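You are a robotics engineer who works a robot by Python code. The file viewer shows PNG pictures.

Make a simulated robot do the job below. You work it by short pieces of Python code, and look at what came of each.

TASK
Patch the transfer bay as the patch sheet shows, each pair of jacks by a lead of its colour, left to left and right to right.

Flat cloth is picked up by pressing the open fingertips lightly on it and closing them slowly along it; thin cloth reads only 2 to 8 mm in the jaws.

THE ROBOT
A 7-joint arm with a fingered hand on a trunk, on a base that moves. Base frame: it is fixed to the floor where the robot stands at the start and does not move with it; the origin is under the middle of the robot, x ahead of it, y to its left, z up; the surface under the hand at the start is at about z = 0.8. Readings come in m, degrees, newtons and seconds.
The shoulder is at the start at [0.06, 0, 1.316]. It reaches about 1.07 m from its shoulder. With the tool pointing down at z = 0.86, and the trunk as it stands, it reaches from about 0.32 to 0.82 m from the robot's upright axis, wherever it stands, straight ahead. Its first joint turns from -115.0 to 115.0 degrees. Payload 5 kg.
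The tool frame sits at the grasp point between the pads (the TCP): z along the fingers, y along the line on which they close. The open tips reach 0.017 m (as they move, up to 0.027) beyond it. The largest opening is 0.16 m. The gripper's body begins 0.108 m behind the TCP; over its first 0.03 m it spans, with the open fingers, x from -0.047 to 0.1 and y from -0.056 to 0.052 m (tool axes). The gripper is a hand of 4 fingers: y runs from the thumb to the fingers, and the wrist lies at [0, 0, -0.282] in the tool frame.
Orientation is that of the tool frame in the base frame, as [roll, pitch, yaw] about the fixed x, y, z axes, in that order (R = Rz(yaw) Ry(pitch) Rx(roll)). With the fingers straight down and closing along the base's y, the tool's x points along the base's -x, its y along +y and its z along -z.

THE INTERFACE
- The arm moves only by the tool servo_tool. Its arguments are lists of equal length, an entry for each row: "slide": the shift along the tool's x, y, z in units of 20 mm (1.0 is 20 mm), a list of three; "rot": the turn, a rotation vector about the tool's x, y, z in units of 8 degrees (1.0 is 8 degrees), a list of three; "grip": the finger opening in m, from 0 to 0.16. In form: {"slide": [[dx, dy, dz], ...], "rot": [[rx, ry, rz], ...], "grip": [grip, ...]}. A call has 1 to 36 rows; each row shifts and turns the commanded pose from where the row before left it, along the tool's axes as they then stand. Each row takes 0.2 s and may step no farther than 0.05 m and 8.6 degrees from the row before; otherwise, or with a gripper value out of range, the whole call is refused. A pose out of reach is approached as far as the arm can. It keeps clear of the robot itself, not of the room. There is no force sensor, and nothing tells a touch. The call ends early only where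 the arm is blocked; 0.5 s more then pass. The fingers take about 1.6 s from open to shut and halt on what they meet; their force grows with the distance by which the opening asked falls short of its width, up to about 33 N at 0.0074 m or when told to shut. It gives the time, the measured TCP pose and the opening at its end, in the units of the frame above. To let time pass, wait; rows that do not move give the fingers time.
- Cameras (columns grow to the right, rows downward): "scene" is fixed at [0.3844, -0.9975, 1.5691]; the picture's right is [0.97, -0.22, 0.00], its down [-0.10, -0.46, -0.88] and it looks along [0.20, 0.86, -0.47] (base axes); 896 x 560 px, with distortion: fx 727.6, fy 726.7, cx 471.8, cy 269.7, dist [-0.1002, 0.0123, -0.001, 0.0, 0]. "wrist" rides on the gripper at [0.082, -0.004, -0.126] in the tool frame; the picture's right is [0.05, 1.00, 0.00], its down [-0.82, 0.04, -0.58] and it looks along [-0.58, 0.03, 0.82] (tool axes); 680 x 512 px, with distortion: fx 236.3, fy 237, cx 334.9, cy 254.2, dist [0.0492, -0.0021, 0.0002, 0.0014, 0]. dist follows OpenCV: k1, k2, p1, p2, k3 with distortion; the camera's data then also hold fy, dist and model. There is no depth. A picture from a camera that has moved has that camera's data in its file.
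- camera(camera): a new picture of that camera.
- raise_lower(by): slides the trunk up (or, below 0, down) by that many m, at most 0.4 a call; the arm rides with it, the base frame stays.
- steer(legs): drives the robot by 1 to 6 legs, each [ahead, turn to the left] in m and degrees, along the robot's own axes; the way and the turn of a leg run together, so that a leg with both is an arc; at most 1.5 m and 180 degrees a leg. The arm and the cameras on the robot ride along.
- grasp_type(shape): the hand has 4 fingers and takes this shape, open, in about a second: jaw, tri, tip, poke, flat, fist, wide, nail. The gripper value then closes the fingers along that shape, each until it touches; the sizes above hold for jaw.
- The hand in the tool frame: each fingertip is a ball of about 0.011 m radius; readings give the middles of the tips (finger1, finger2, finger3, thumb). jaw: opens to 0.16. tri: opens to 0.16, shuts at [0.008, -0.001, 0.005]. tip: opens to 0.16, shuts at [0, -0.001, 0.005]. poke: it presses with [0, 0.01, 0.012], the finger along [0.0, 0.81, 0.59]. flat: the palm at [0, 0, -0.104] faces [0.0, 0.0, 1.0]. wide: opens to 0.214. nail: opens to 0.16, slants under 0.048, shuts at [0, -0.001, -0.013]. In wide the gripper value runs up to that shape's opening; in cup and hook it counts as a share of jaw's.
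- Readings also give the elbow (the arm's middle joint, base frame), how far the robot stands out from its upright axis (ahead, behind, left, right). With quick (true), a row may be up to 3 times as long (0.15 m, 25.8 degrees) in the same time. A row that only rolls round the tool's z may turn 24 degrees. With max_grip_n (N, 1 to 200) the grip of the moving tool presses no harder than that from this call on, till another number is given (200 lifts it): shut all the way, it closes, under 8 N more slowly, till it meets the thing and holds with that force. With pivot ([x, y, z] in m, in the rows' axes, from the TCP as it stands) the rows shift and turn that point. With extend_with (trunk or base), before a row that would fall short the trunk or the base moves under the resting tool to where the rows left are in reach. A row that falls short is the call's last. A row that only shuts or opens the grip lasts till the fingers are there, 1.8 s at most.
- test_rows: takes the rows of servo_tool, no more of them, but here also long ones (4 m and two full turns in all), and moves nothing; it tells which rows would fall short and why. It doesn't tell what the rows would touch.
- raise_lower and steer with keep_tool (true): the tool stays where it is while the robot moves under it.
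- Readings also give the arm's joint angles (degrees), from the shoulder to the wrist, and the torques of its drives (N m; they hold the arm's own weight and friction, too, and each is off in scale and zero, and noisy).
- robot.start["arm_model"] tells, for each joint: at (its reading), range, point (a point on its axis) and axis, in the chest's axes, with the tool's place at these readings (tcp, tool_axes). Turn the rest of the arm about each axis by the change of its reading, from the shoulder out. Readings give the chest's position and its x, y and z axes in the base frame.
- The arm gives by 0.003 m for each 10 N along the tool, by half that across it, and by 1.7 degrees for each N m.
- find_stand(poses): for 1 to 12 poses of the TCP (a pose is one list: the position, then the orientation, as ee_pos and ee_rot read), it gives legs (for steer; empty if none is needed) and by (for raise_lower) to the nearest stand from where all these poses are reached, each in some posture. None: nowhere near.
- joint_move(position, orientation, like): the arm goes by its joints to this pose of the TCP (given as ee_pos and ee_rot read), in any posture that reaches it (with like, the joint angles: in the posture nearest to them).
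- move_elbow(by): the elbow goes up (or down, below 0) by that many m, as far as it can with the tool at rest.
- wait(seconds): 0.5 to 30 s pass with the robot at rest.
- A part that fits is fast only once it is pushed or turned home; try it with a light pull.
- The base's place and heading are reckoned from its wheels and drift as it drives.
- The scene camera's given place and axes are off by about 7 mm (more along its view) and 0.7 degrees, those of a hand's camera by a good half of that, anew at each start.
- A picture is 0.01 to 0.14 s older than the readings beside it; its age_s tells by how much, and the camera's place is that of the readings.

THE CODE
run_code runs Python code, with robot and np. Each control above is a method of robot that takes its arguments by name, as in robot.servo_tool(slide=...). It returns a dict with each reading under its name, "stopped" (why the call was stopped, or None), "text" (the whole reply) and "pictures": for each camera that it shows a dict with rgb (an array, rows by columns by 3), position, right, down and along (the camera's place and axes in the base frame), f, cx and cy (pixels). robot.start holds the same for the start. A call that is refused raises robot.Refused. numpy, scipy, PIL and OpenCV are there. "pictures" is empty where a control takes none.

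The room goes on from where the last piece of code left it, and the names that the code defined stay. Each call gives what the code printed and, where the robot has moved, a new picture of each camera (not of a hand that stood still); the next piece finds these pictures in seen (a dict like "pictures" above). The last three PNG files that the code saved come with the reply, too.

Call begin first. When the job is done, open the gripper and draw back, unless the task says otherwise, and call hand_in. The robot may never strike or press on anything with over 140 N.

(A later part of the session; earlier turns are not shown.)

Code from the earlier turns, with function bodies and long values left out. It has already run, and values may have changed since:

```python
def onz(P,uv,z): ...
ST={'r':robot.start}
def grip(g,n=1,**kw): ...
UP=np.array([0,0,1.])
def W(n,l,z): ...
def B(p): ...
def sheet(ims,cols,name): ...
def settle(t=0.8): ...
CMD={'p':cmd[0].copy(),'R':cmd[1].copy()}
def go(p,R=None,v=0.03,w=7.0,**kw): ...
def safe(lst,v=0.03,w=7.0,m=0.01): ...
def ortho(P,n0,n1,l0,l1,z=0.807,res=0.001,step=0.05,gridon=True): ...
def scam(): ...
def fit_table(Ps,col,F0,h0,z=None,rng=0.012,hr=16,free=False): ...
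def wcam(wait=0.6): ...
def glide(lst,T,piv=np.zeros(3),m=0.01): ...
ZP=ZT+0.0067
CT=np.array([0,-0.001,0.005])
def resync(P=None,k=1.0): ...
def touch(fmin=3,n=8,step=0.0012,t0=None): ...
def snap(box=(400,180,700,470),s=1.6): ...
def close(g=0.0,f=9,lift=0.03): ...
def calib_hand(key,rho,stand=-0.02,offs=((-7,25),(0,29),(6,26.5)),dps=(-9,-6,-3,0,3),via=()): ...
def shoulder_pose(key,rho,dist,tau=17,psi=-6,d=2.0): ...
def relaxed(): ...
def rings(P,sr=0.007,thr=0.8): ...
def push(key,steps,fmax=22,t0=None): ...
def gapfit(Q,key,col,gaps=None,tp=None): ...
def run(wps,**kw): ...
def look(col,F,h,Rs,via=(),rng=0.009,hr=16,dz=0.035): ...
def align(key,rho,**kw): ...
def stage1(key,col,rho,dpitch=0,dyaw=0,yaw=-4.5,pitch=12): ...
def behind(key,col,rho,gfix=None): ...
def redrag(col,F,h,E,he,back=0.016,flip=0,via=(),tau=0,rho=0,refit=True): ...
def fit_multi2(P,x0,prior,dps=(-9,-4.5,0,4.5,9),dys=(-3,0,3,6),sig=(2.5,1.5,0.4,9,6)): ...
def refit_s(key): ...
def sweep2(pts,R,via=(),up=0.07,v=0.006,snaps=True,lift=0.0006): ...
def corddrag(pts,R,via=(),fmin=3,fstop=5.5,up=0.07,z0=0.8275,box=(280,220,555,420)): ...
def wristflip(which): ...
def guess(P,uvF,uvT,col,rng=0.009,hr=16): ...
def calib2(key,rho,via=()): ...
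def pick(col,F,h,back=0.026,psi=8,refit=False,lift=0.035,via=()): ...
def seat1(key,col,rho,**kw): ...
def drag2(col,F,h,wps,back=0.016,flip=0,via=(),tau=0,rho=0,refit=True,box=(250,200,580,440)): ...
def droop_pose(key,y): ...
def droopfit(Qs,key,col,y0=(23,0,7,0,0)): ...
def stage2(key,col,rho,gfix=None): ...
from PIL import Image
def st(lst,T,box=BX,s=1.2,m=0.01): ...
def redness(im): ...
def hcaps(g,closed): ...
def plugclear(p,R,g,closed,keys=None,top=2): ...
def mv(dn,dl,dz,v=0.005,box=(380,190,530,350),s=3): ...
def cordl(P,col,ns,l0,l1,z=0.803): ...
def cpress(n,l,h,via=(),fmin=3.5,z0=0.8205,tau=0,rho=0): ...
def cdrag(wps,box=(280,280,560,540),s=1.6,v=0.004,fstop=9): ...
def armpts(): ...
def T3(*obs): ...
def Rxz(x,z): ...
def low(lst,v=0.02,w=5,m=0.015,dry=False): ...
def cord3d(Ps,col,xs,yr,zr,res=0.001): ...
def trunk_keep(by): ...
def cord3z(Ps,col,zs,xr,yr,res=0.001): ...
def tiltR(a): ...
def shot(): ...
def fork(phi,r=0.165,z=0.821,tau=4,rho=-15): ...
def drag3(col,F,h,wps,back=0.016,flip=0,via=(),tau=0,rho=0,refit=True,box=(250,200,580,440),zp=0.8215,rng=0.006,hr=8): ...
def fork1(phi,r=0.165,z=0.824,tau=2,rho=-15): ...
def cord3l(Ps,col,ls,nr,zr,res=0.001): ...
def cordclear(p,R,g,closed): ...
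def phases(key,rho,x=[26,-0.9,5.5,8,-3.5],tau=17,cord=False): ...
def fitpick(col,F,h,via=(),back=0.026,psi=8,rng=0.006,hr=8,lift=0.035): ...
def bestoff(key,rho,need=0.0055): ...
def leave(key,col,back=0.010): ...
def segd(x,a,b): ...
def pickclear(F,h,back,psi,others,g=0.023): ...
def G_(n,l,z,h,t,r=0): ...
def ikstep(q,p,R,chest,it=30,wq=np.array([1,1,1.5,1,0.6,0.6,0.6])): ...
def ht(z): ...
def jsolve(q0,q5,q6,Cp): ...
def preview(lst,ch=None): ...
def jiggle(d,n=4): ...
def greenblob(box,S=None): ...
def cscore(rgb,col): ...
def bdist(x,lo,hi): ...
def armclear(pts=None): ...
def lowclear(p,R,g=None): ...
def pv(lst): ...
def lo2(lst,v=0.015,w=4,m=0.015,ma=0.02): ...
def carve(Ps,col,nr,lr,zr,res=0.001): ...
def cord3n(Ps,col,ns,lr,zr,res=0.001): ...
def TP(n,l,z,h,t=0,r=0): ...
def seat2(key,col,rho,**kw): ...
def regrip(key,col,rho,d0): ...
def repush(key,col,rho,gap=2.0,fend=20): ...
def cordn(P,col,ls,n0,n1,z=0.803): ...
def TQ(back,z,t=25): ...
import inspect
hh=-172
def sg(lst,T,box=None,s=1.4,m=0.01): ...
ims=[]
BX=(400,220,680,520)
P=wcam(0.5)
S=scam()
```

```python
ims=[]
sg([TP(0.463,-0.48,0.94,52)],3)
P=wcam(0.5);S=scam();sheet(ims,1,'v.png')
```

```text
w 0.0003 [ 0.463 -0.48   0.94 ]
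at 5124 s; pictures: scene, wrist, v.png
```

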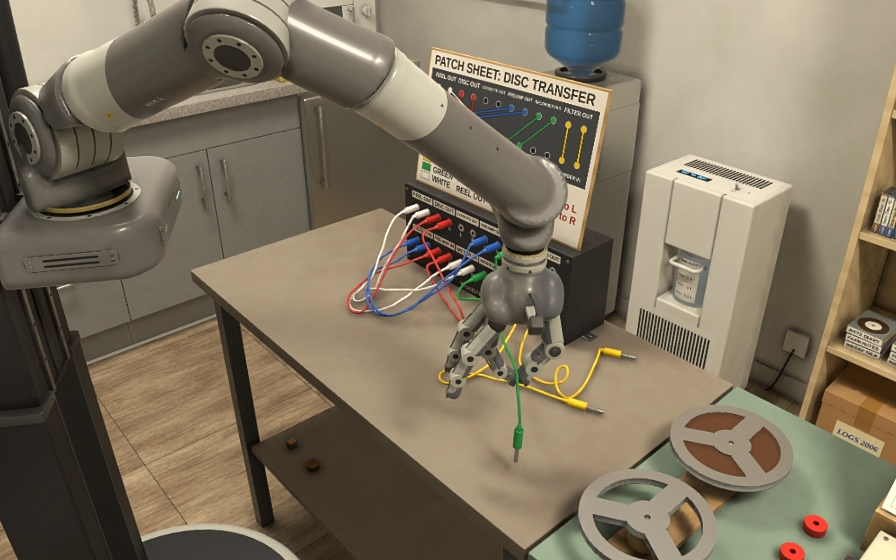

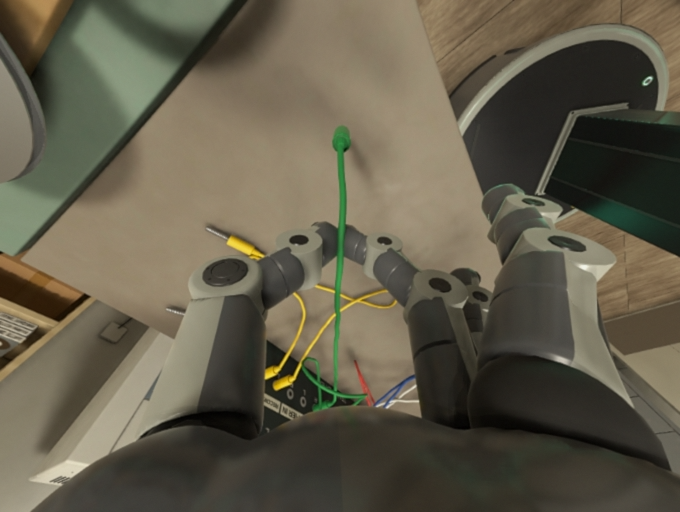

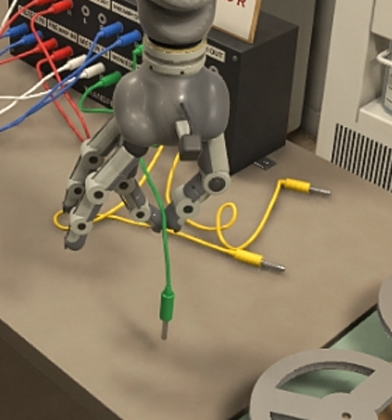

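```python
X2=T3((P,(340,141)),(S,(516,462)))
dz=X2[2]-0.802;print(dz)
ims=[]
z0=0.94-max(dz,0)-0.002
sg([TP(0.463,-0.478,z0,52)],1.5)
sg([TP(0.465,-0.445,z0-0.012,55)],2.5)
sg([TP(0.470,-0.415,z0-0.04,55)],2.5)
sg([TP(0.475,-0.395,z0-0.07,55)],2.5)
sheet(ims,4,'v.png')
```

```text
[ 0.631 -0.219  0.807] [ 0.44  -0.503  0.807] [array([-1. , -0.3]), array([-0.7, -0.1])]
0.005241334712440149
w 0.0003 [ 0.463 -0.478  0.933]
w 0.0003 [ 0.465 -0.445  0.921]
w 0.0003 [ 0.47  -0.415  0.893]
w 0.0003 [ 0.475 -0.395  0.863]
at 5134 s; pictures: scene, wrist, v.png
```

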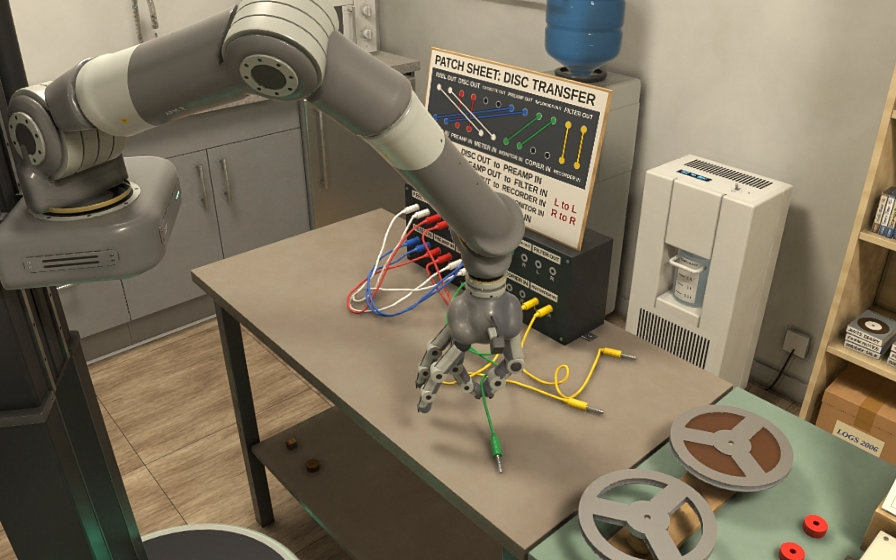

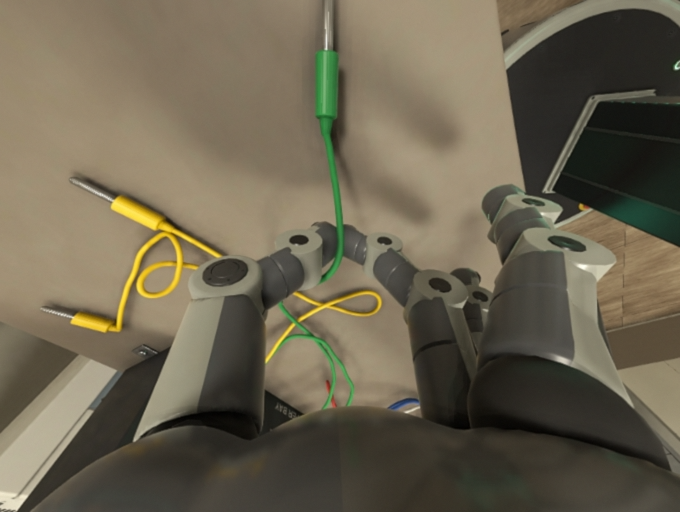

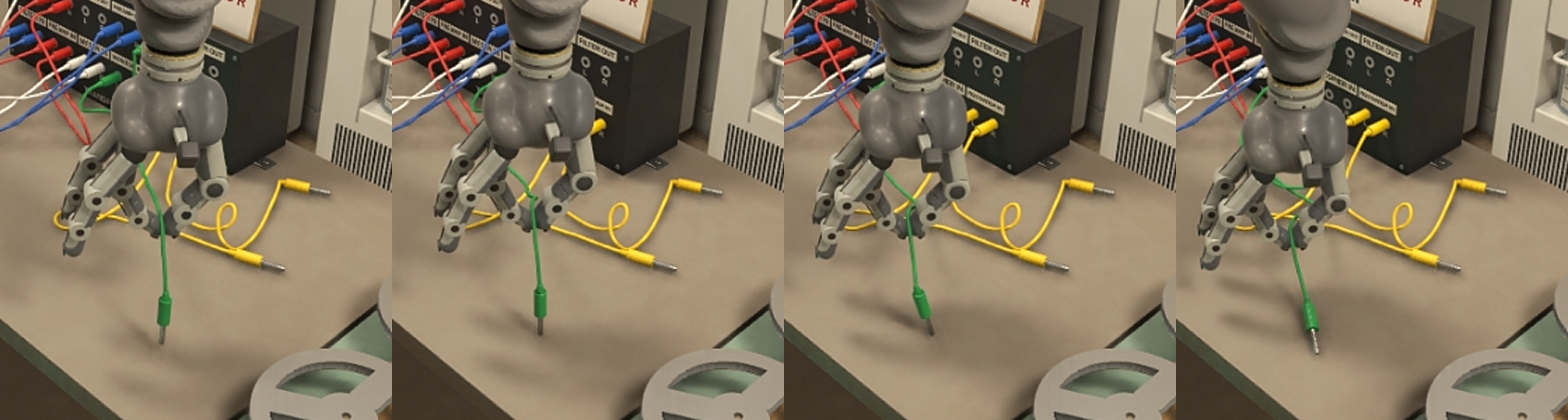

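```python
ims=[]
sg([TP(0.478,-0.39,0.835,52)],2)
grip(0.03,max_grip_n=200);grip(0.075);ims.append(snap(BX,1.4));P=wcam(0.5)
sg([TP(0.478,-0.39,0.875,52)],2.5)
sheet(ims,4,'v.png')
```

```text
w 0.0003 [ 0.478 -0.39   0.835]
w 0.0741 [ 0.478 -0.39   0.875]
at 5143 s; pictures: scene, wrist, v.png
```

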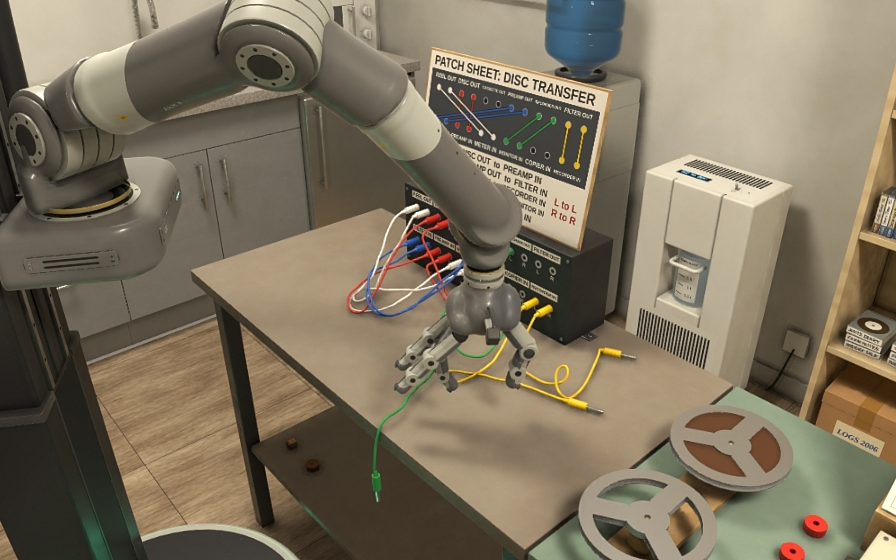

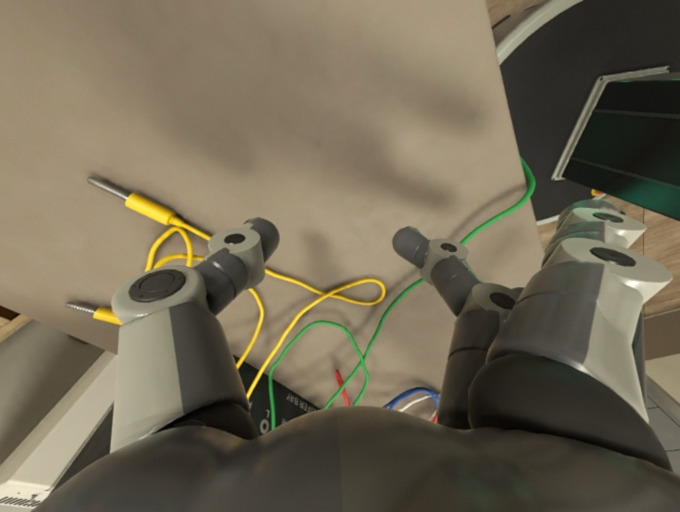

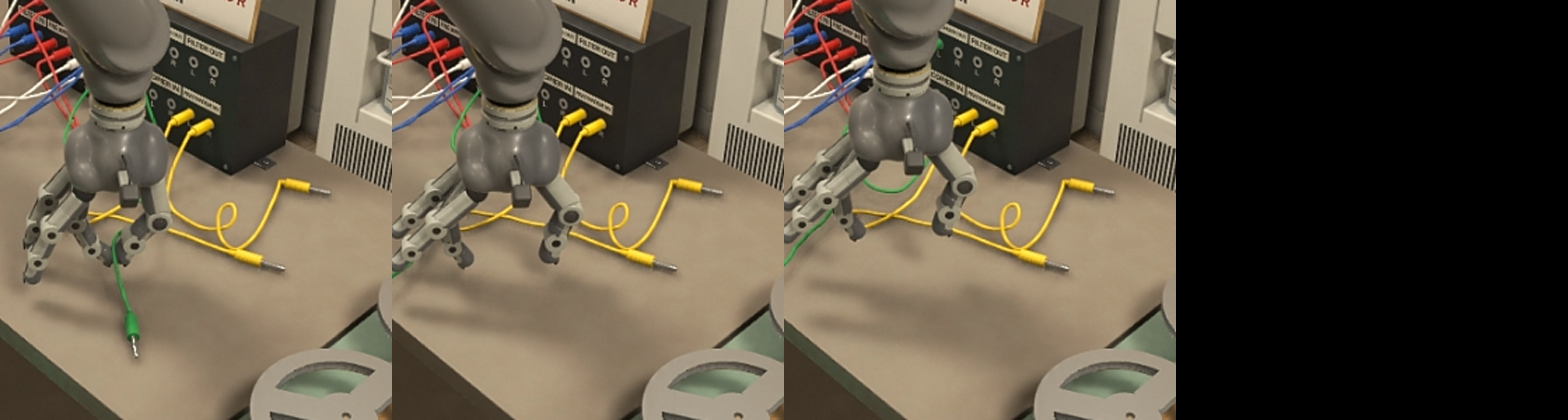

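```python
safe([TP(0.478,-0.39,0.96,52)],v=0.02);grip(0.026)
safe([TP(0.47,-0.33,0.99,20)],v=0.02);P0=wcam(0.6);resync(P0,0.9)
safe([TP(0.46,-0.17,0.99,20)],v=0.02);P1=wcam(0.6)
safe([TP(0.54,-0.30,1.0,20)],v=0.02);P2=wcam(0.6);S=scam()
print(cord3n([P0,P1,P2,S],'green',np.arange(0.31,0.58,0.015),(-0.36,-0.15),(0.76,0.87)))
a=ortho(P0,0.25,0.75,-0.50,0.0,res=0.0007);b=ortho(S,0.25,0.75,-0.50,0.0,res=0.0007)
sheet([a,b],2,'a.png')
```

```text
[[ 0.31  -0.331  0.823  0.249]
 [ 0.325 -0.304  0.784  0.414]
 [ 0.34  -0.289  0.777  0.411]
 [ 0.355 -0.295  0.812  0.402]
 [ 0.37  -0.295  0.815  0.66 ]
 [ 0.385 -0.291  0.813  1.078]
 [ 0.4   -0.285  0.813  1.084]
 [ 0.415 -0.275  0.813  1.088]
 [ 0.43  -0.27   0.813  1.075]
 [ 0.445 -0.264  0.813  1.069]
 [ 0.46  -0.261  0.814  1.053]
 [ 0.475 -0.256  0.813  1.053]
 [ 0.49  -0.25   0.815  1.06 ]
 [ 0.505 -0.242  0.818  1.041]
 [ 0.52  -0.231  0.819  1.032]
 [ 0.535 -0.219  0.825  0.676]
 [ 0.55  -0.21   0.829  0.673]
 [ 0.565 -0.256  0.817  0.989]]
at 5157 s; pictures: scene, wrist, a.png
```

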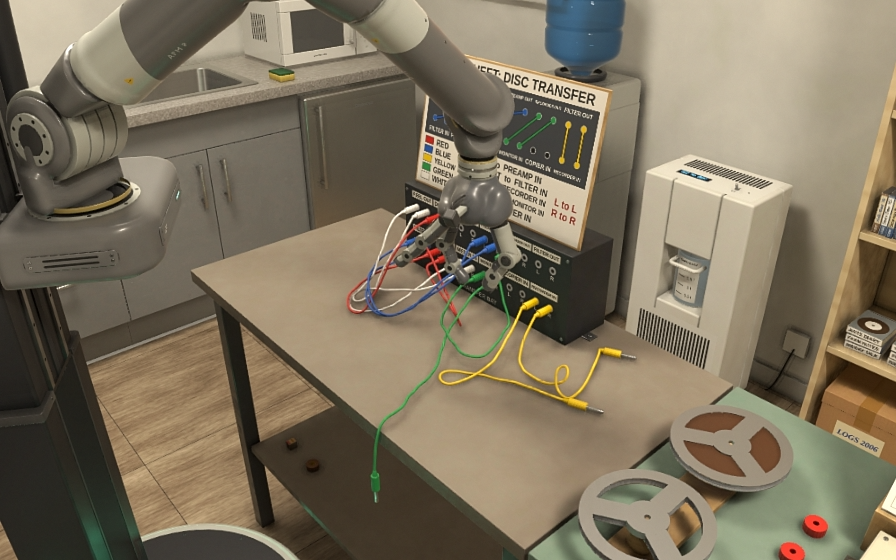

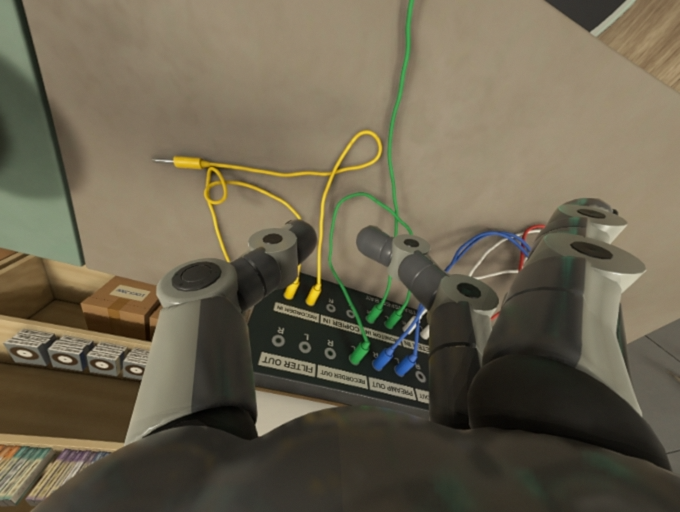

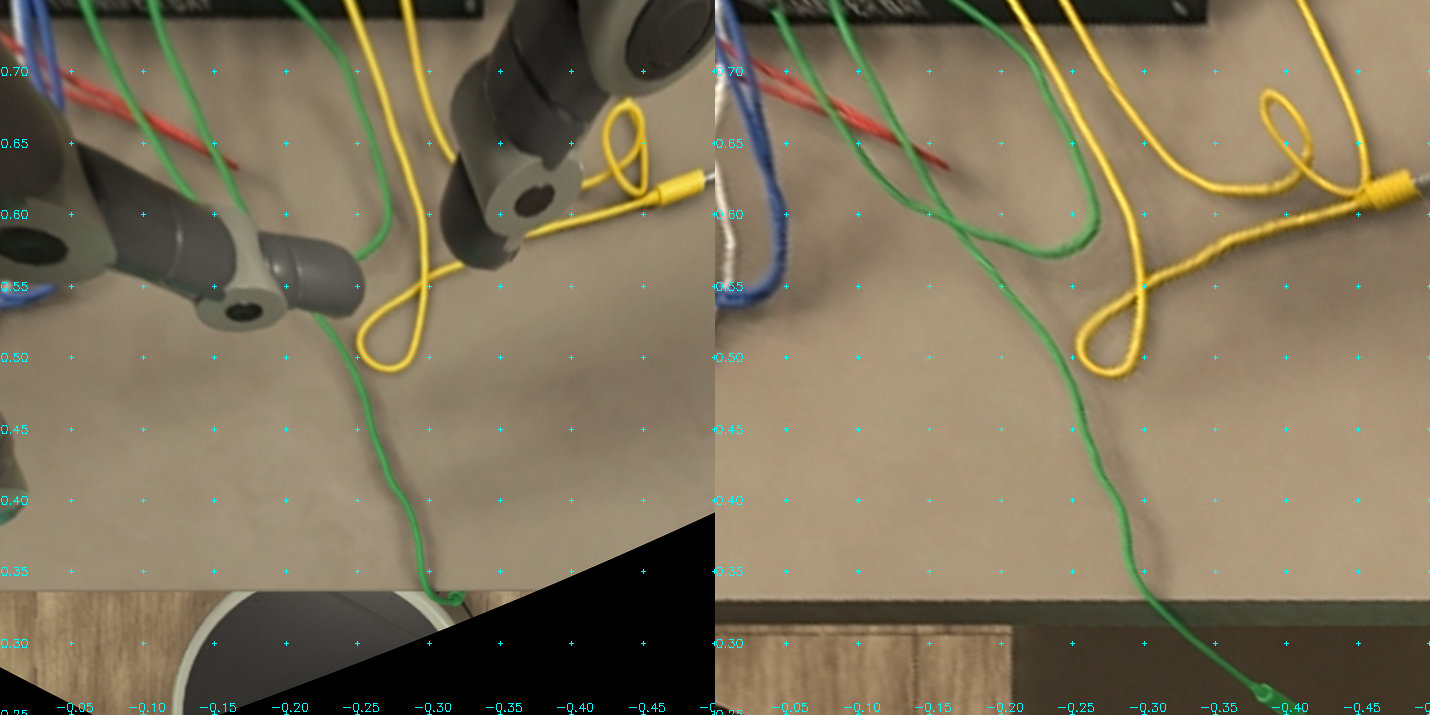

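```python
wristflip('neg')
hh=32
lst=[TP(0.52,-0.22,1.0,hh),TP(0.527,-0.224,0.88,hh)]
preview(lst+[TP(0.527,-0.224,0.815,hh),TP(0.42,-0.27,0.87,25),TP(0.33,-0.30,0.90,22),TP(0.34,-0.30,0.99,25),TP(0.40,-0.42,0.98,45),TP(0.49,-0.51,0.95,75),TP(0.50,-0.535,0.92,100),TP(0.485,-0.45,0.83,100)])
safe(lst,v=0.03);P=wcam(0.6);resync(P,0.9);S=scam()
print(cord3n([P1,P2,P,S],'green',np.arange(0.505,0.555,0.015),(-0.245,-0.19),(0.80,0.85)))
Image.fromarray(snap((340,220,600,420),4)).save('b.png')
```

```text
t 5164.6 p [0.4969, 0.0765, 1.0799] [180.0, 0.0, -150.5] g 0.0258 q [-39.0, 23.5, -33.1, 121.8, -147.9, -46.3, 65.1]
   [ -31.   39.  -29.  112. -139.  -43.   23.] elbow [ 0.32 -0.04  1.58] wrist [ 0.52 -0.22  1.29]
   [ -28.   54.  -25.  107. -128.  -34.   10.] elbow [ 0.39 -0.06  1.5 ] wrist [ 0.53 -0.22  1.17]
   [ -26.   62.  -22.  103. -122.  -29.    3.] elbow [ 0.41 -0.07  1.45] wrist [ 0.53 -0.22  1.1 ]
   [ -18.   51.  -23.  120. -116.  -25.  -11.] elbow [ 0.37 -0.11  1.52] wrist [ 0.42 -0.27  1.16]
   [  -9.   44.  -25.  130. -111.  -22.  -27.] elbow [ 0.32 -0.15  1.55] wrist [ 0.33 -0.3   1.19]
   [ -16.   31.  -32.  131. -135.  -31.   -3.] elbow [ 0.27 -0.11  1.61] wrist [ 0.34 -0.3   1.28]
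   [  -6.   43.  -31.  108. -134.  -44.  -19.] elbow [ 0.31 -0.17  1.56] wrist [ 0.4  -0.42  1.27]
   [   1.   59.  -28.   79. -133.  -58.  -37.] elbow [ 0.35 -0.22  1.47] wrist [ 0.49 -0.51  1.24]
   [   4.   65.  -26.   71. -133.  -59.  -60.] elbow [ 0.35 -0.25  1.43] wrist [ 0.5  -0.54  1.21]
   [  -2.   67.  -24.   85. -130.  -42.  -69.] elbow [ 0.37 -0.22  1.42] wrist [ 0.48 -0.45  1.12]
every row is in reach
[[ 0.505 -0.243  0.817  1.109]
 [ 0.52  -0.231  0.82   1.029]
 [ 0.535 -0.22   0.825  1.042]
 [ 0.55  -0.21   0.829  1.043]]
at 5168 s; pictures: scene, wrist, b.png
```

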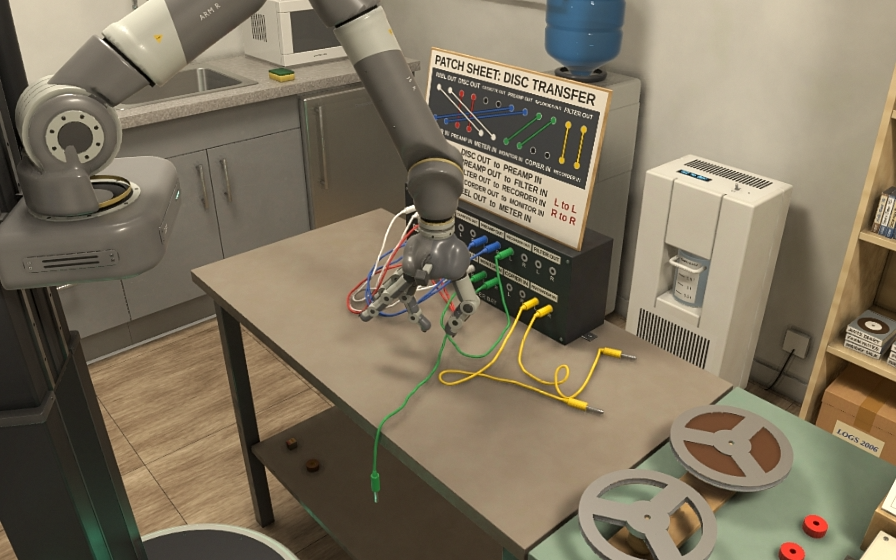

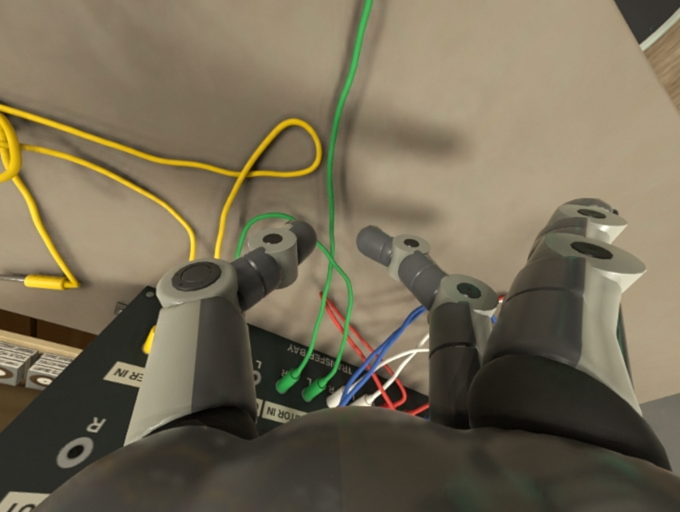

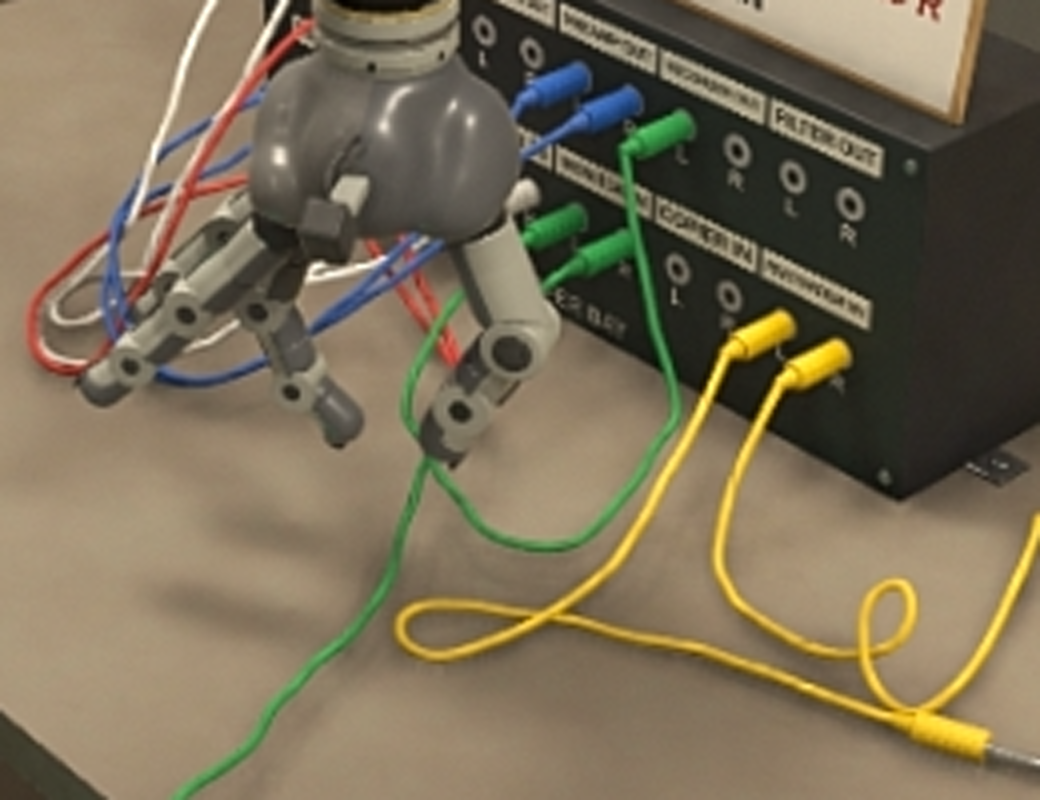

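```python
grip(0.020)
go(*TP(0.528,-0.2245,0.835,hh),v=0.01);resync(None,0.7);go(*TP(0.528,-0.2245,0.819,hh),v=0.005)
print(touch(fmin=2,n=7));Pa=wcam(0.5)
go(CMD['p']+UP*0.0022,v=0.003);grip(0.0,max_grip_n=15);settle(0.5);print(ST['r']['grip_width'])
go(*TP(0.52,-0.229,0.845,hh),v=0.006);Pb=wcam(0.5)
sheet([Pa['rgb'],Pb['rgb']],2,'a.png')
```

```text
z 0.8228 0.8229 [-0.1 -0.1  0.2]
  z 0.8216 0.8229 [ 0.1 -0.  -0.8]
  z 0.8204 0.8206 [0.1 0.1 0.9]
  z 0.8192 0.8198 [ 0.4  0.3 -0.4]
  z 0.818 0.8195 [ 0.6 -0.2  0.5]
  z 0.8168 0.819 [0.6 1.  4.3]
True
0.0
at 5188 s; pictures: scene, wrist, a.png
```

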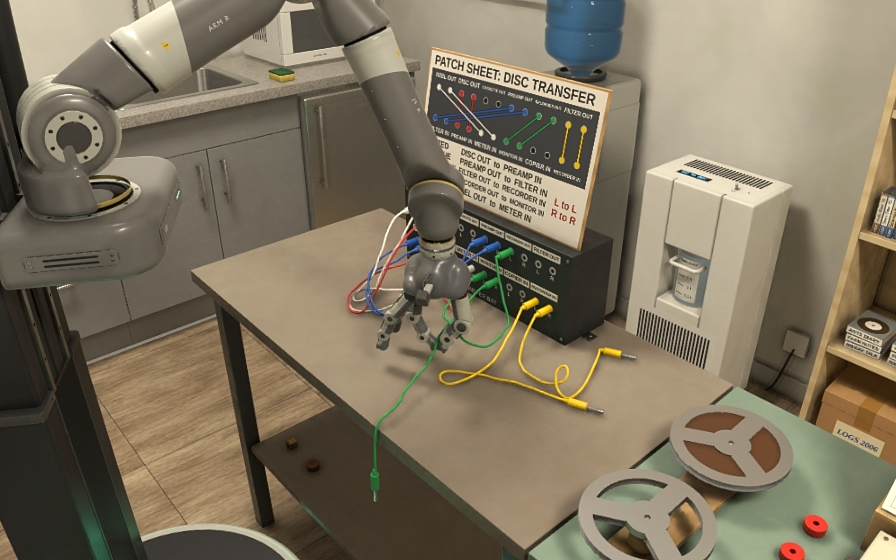

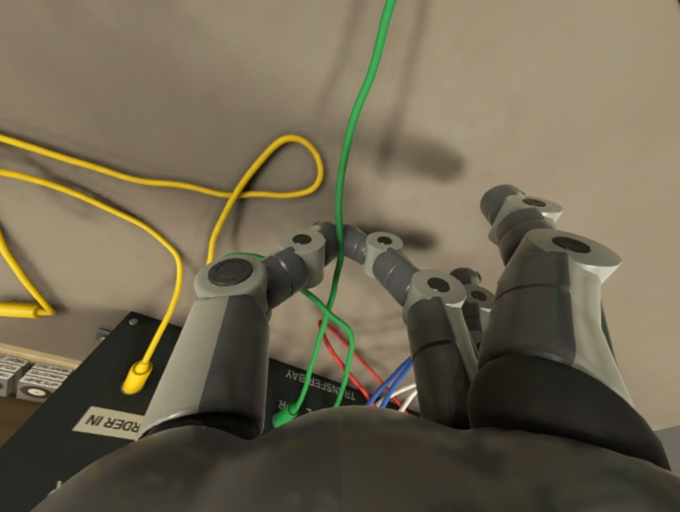

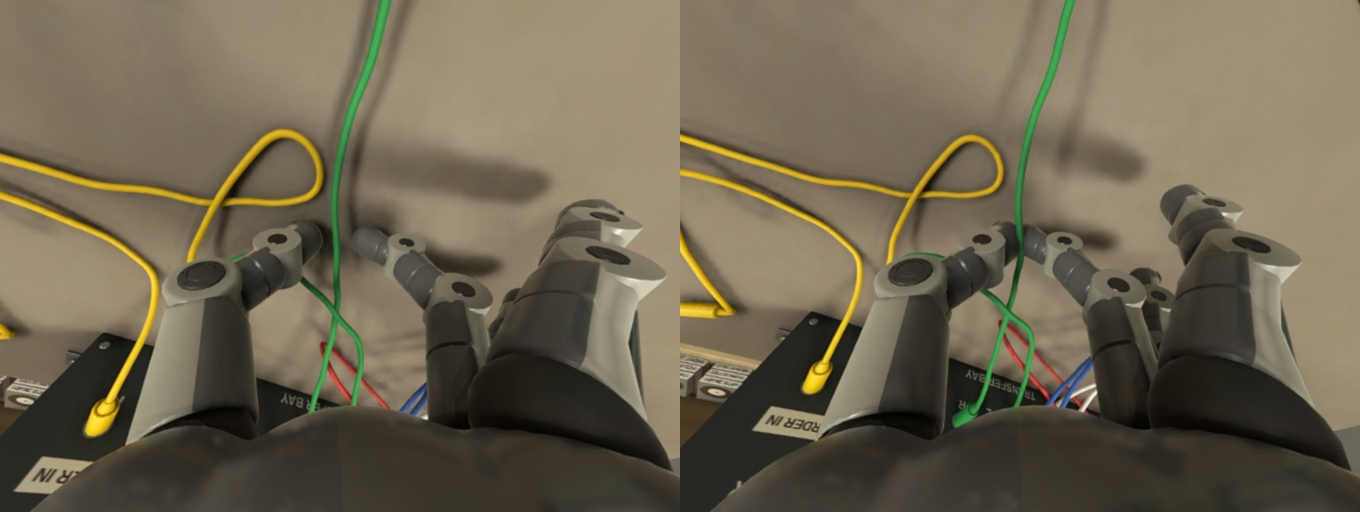

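```python
ims=[];BX=(260,220,580,520)
sg([TP(0.42,-0.275,0.855,25)],4)
sg([TP(0.335,-0.30,0.865,22)],4)
sg([TP(0.335,-0.30,0.93,22)],3)
sg([TP(0.345,-0.305,0.99,24)],3)
sheet(ims,4,'v.png')
```

```text
w 0.0 [ 0.42  -0.275  0.855]
w 0.0 [ 0.335 -0.3    0.865]
w 0.0 [ 0.335 -0.3    0.93 ]
w 0.0 [ 0.345 -0.305  0.99 ]
at 5208 s; pictures: scene, wrist, v.png
```

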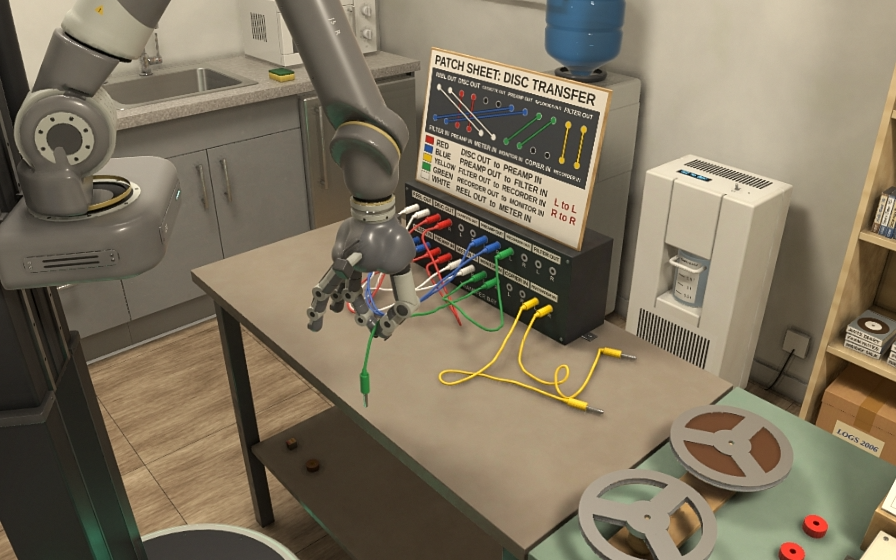

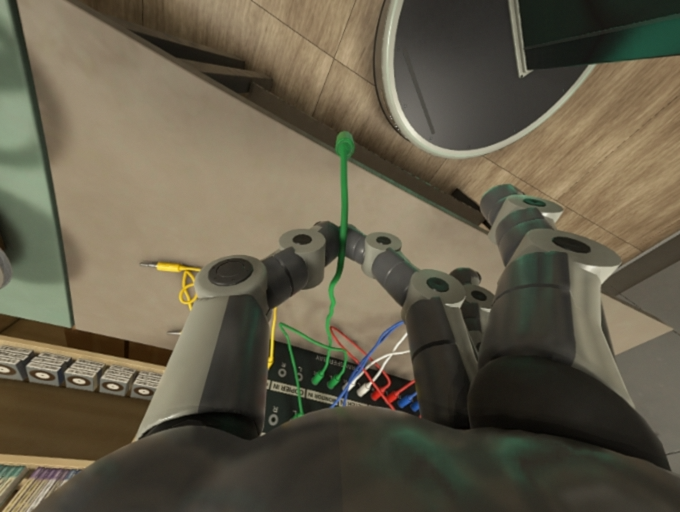

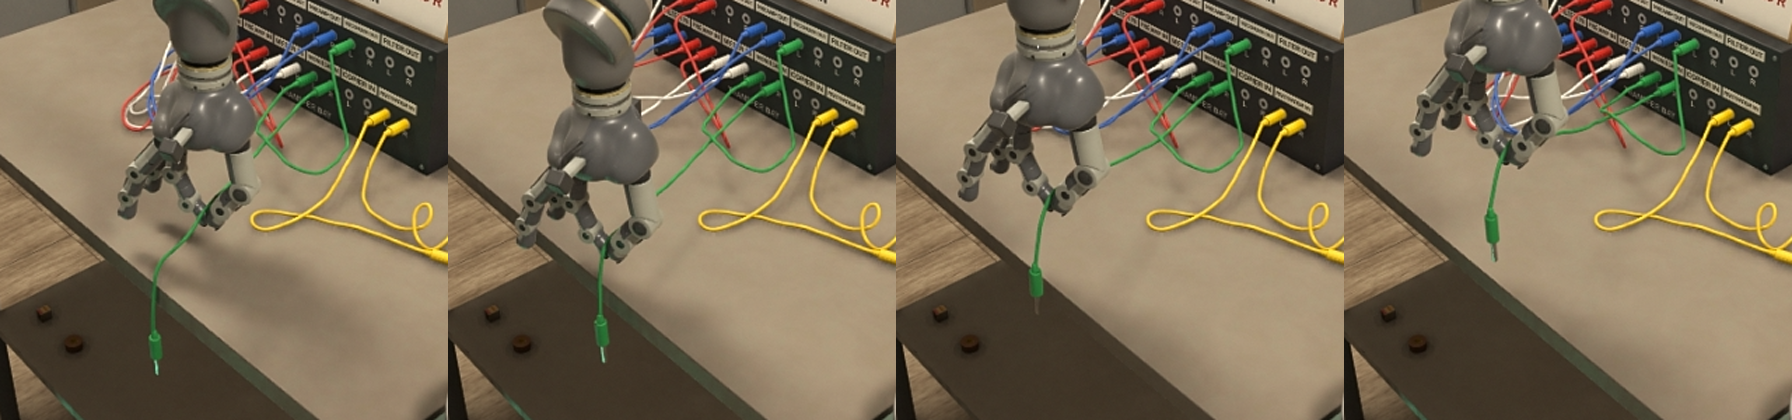

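```python
ims=[];BX=(400,220,720,520)
sg([TP(0.40,-0.42,0.975,45)],4)
sg([TP(0.485,-0.51,0.955,72)],4)
sg([TP(0.495,-0.532,0.935,100)],3)
P=wcam(0.6);S=scam()
sheet(ims,4,'v.png')
```

```text
w 0.0 [ 0.4   -0.42   0.975]
w 0.0 [ 0.485 -0.51   0.955]
w 0.0 [ 0.495 -0.532  0.935]
at 5222 s; pictures: scene, wrist, v.png
```

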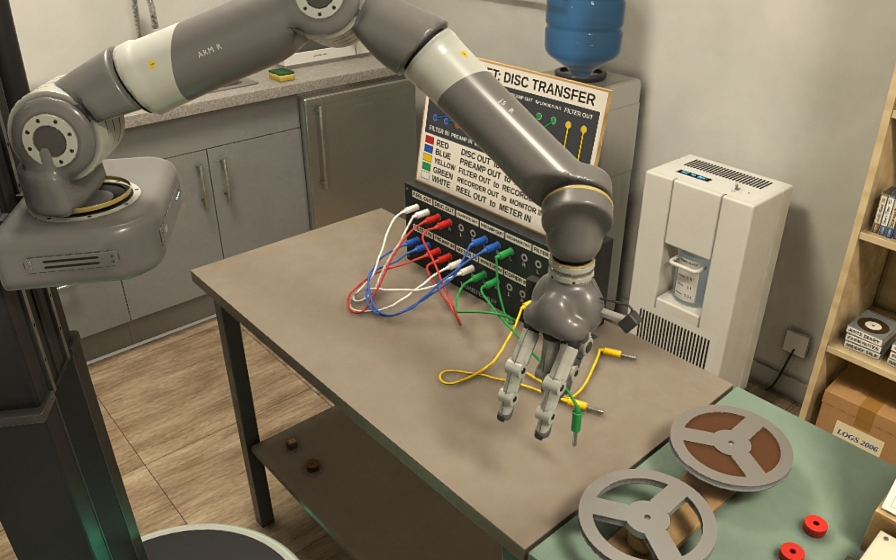

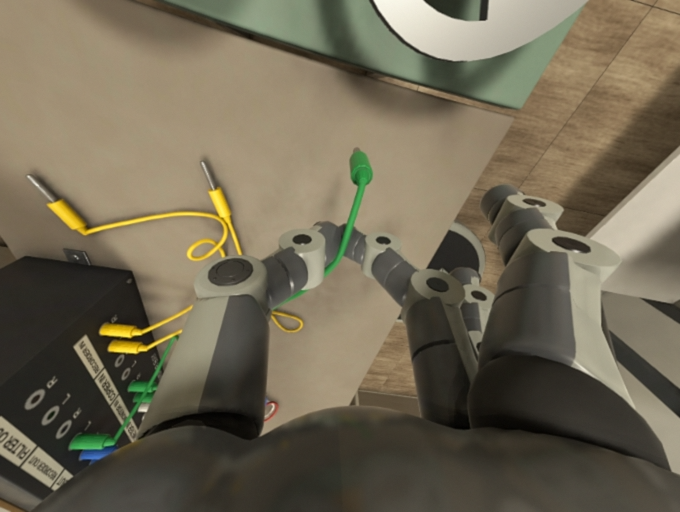

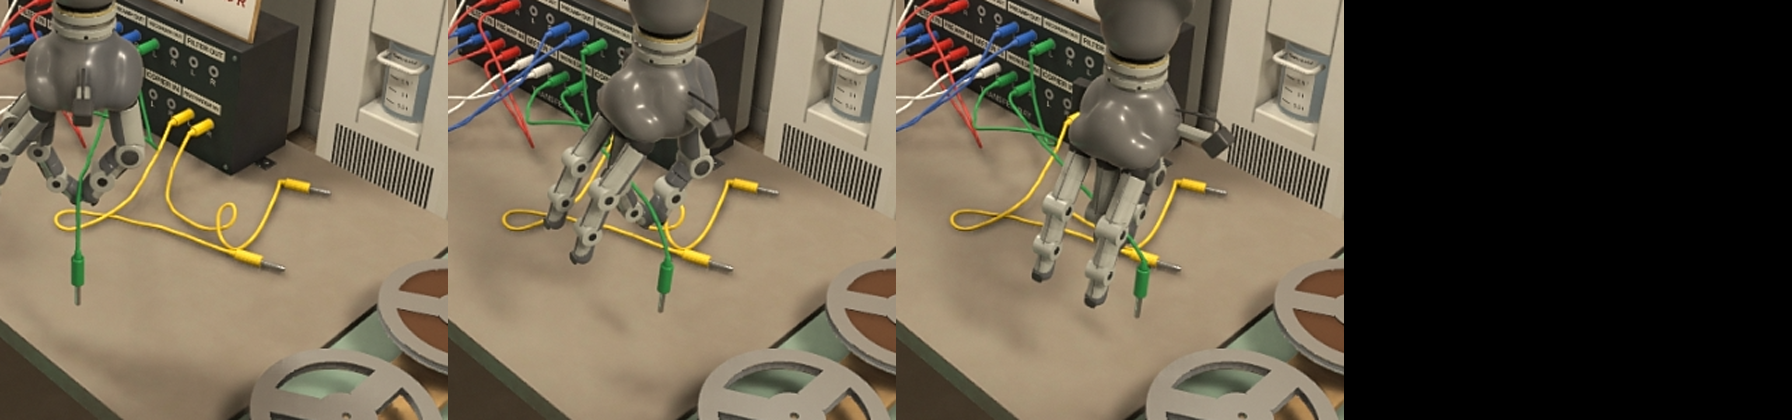

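```python
X2=T3((P,(357,149)),(S,(575,446)));dz=X2[2]-0.802;print(dz)
ims=[];z0=0.935-dz-0.002
sg([TP(0.495,-0.532,z0,105)],3)
sg([TP(0.490,-0.505,z0-0.010,110)],2.5)
sg([TP(0.485,-0.480,z0-0.035,112)],2.5)
sg([TP(0.482,-0.465,max(z0-0.06,0.835),112)],2.5)
sheet(ims,4,'v.png')
```

```text
[ 0.707 -0.259  0.859] [ 0.486 -0.575  0.859] [array([0. , 0.1]), array([0., 0.])]
0.05719068940516869
w 0.0 [ 0.495 -0.532  0.876]
w 0.0 [ 0.49  -0.505  0.866]
w 0.0 [ 0.485 -0.48   0.841]
w 0.0 [ 0.482 -0.465  0.835]
at 5236 s; pictures: scene, wrist, v.png
```

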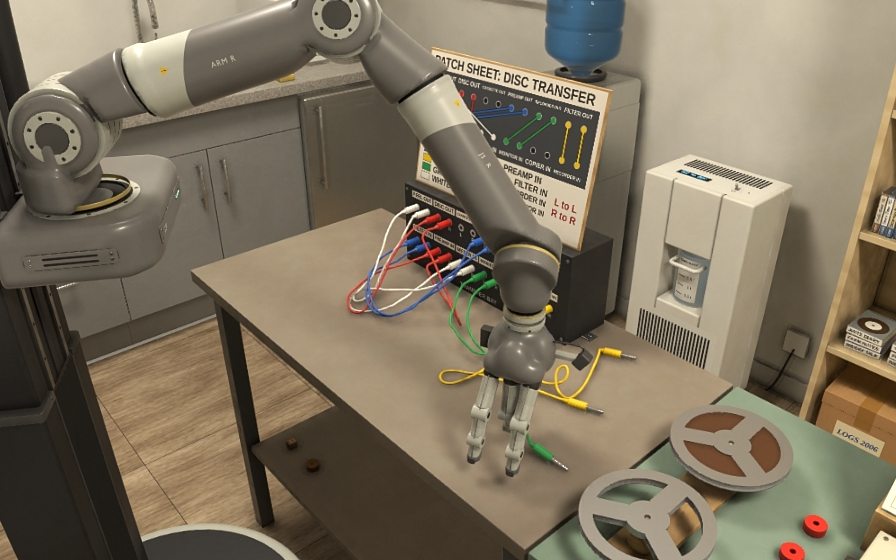

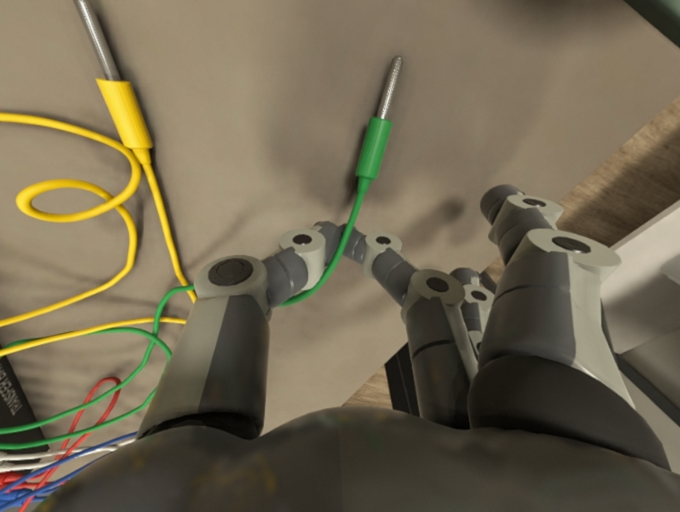

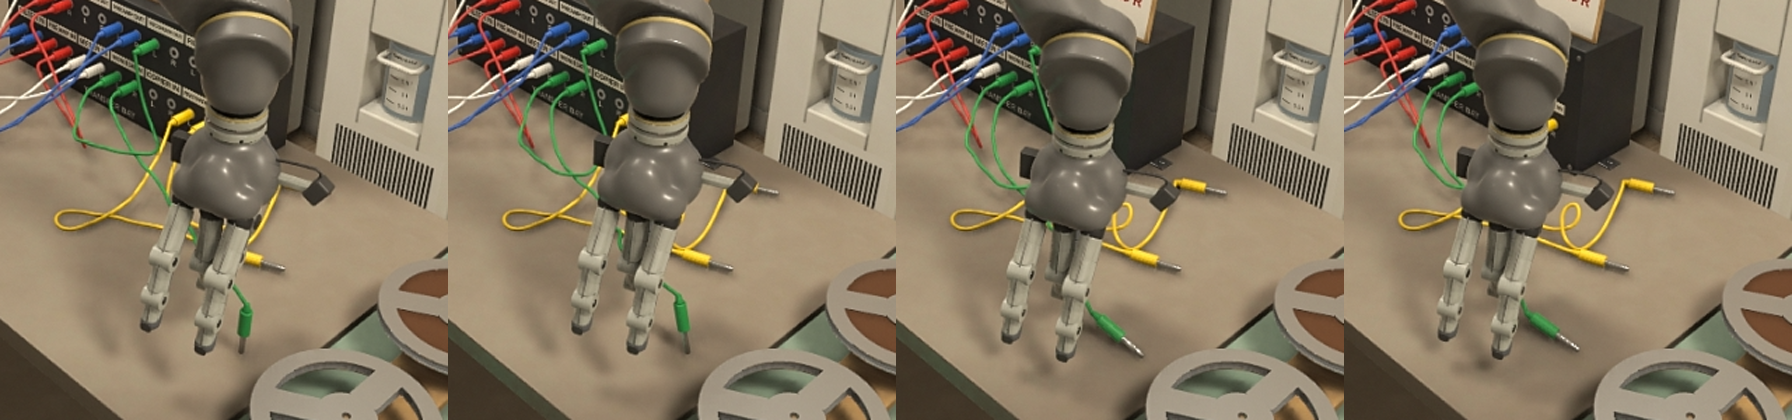

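```python
P=wcam(0.5);S=scam();X=onz(S,(552,457),ZP) if False else None
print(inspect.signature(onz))
F,h,c,a=fit_table([P],'green',W(0.48,-0.54,ZP),-85,rng=0.021,hr=16);print(B(F),h,c)
ims=[]
sg([TP(0.465,-0.470,0.822,100)],3,m=0.005)
sg([TP(0.448,-0.474,0.818,88)],3,m=0.003)
P=wcam(0.5);F,h,c,a=fit_table([P],'green',W(0.44,-0.545,ZP),-85,rng=0.024,hr=16);print(B(F),h,c)
sheet(ims,2,'v.png')
```

```text
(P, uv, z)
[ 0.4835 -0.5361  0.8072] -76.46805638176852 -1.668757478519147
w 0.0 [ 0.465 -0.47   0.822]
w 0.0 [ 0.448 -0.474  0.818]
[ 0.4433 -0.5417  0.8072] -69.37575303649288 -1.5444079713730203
at 5244 s; pictures: scene, wrist, v.png
```

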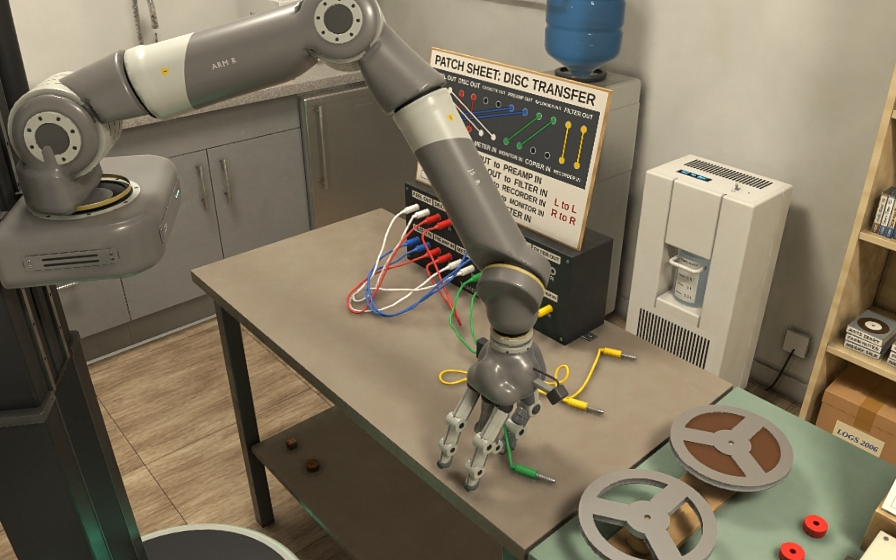

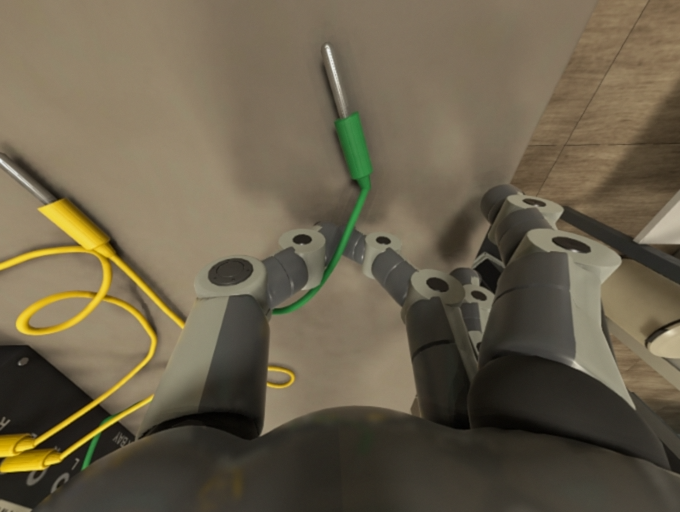

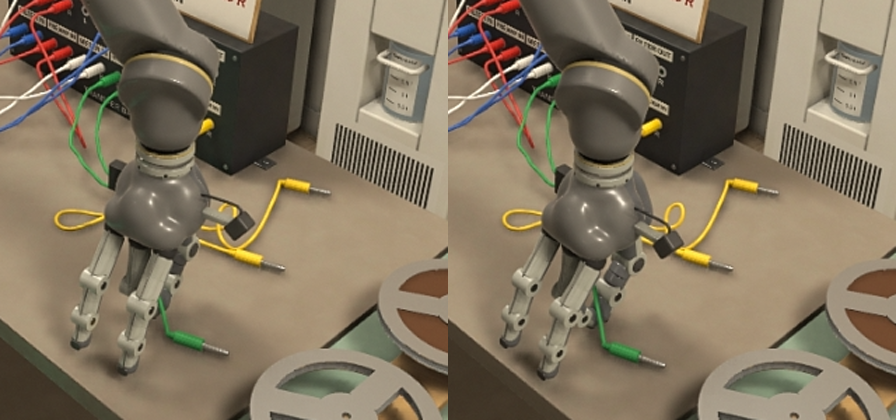

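```python
ims=[]
sg([TP(0.436,-0.478,0.8165,62)],3,m=0.001)
grip(0.009,max_grip_n=200);Pa=wcam(0.8);ims.append(snap(BX,1.4))
grip(0.022);Pb=wcam(0.8);ims.append(snap(BX,1.4))
sheet(ims,3,'v.png');sheet([Pa['rgb'],Pb['rgb']],2,'a.png')
```

```text
w 0.0 [ 0.436 -0.478  0.816]
at 5253 s; pictures: scene, wrist, v.png, a.png
```

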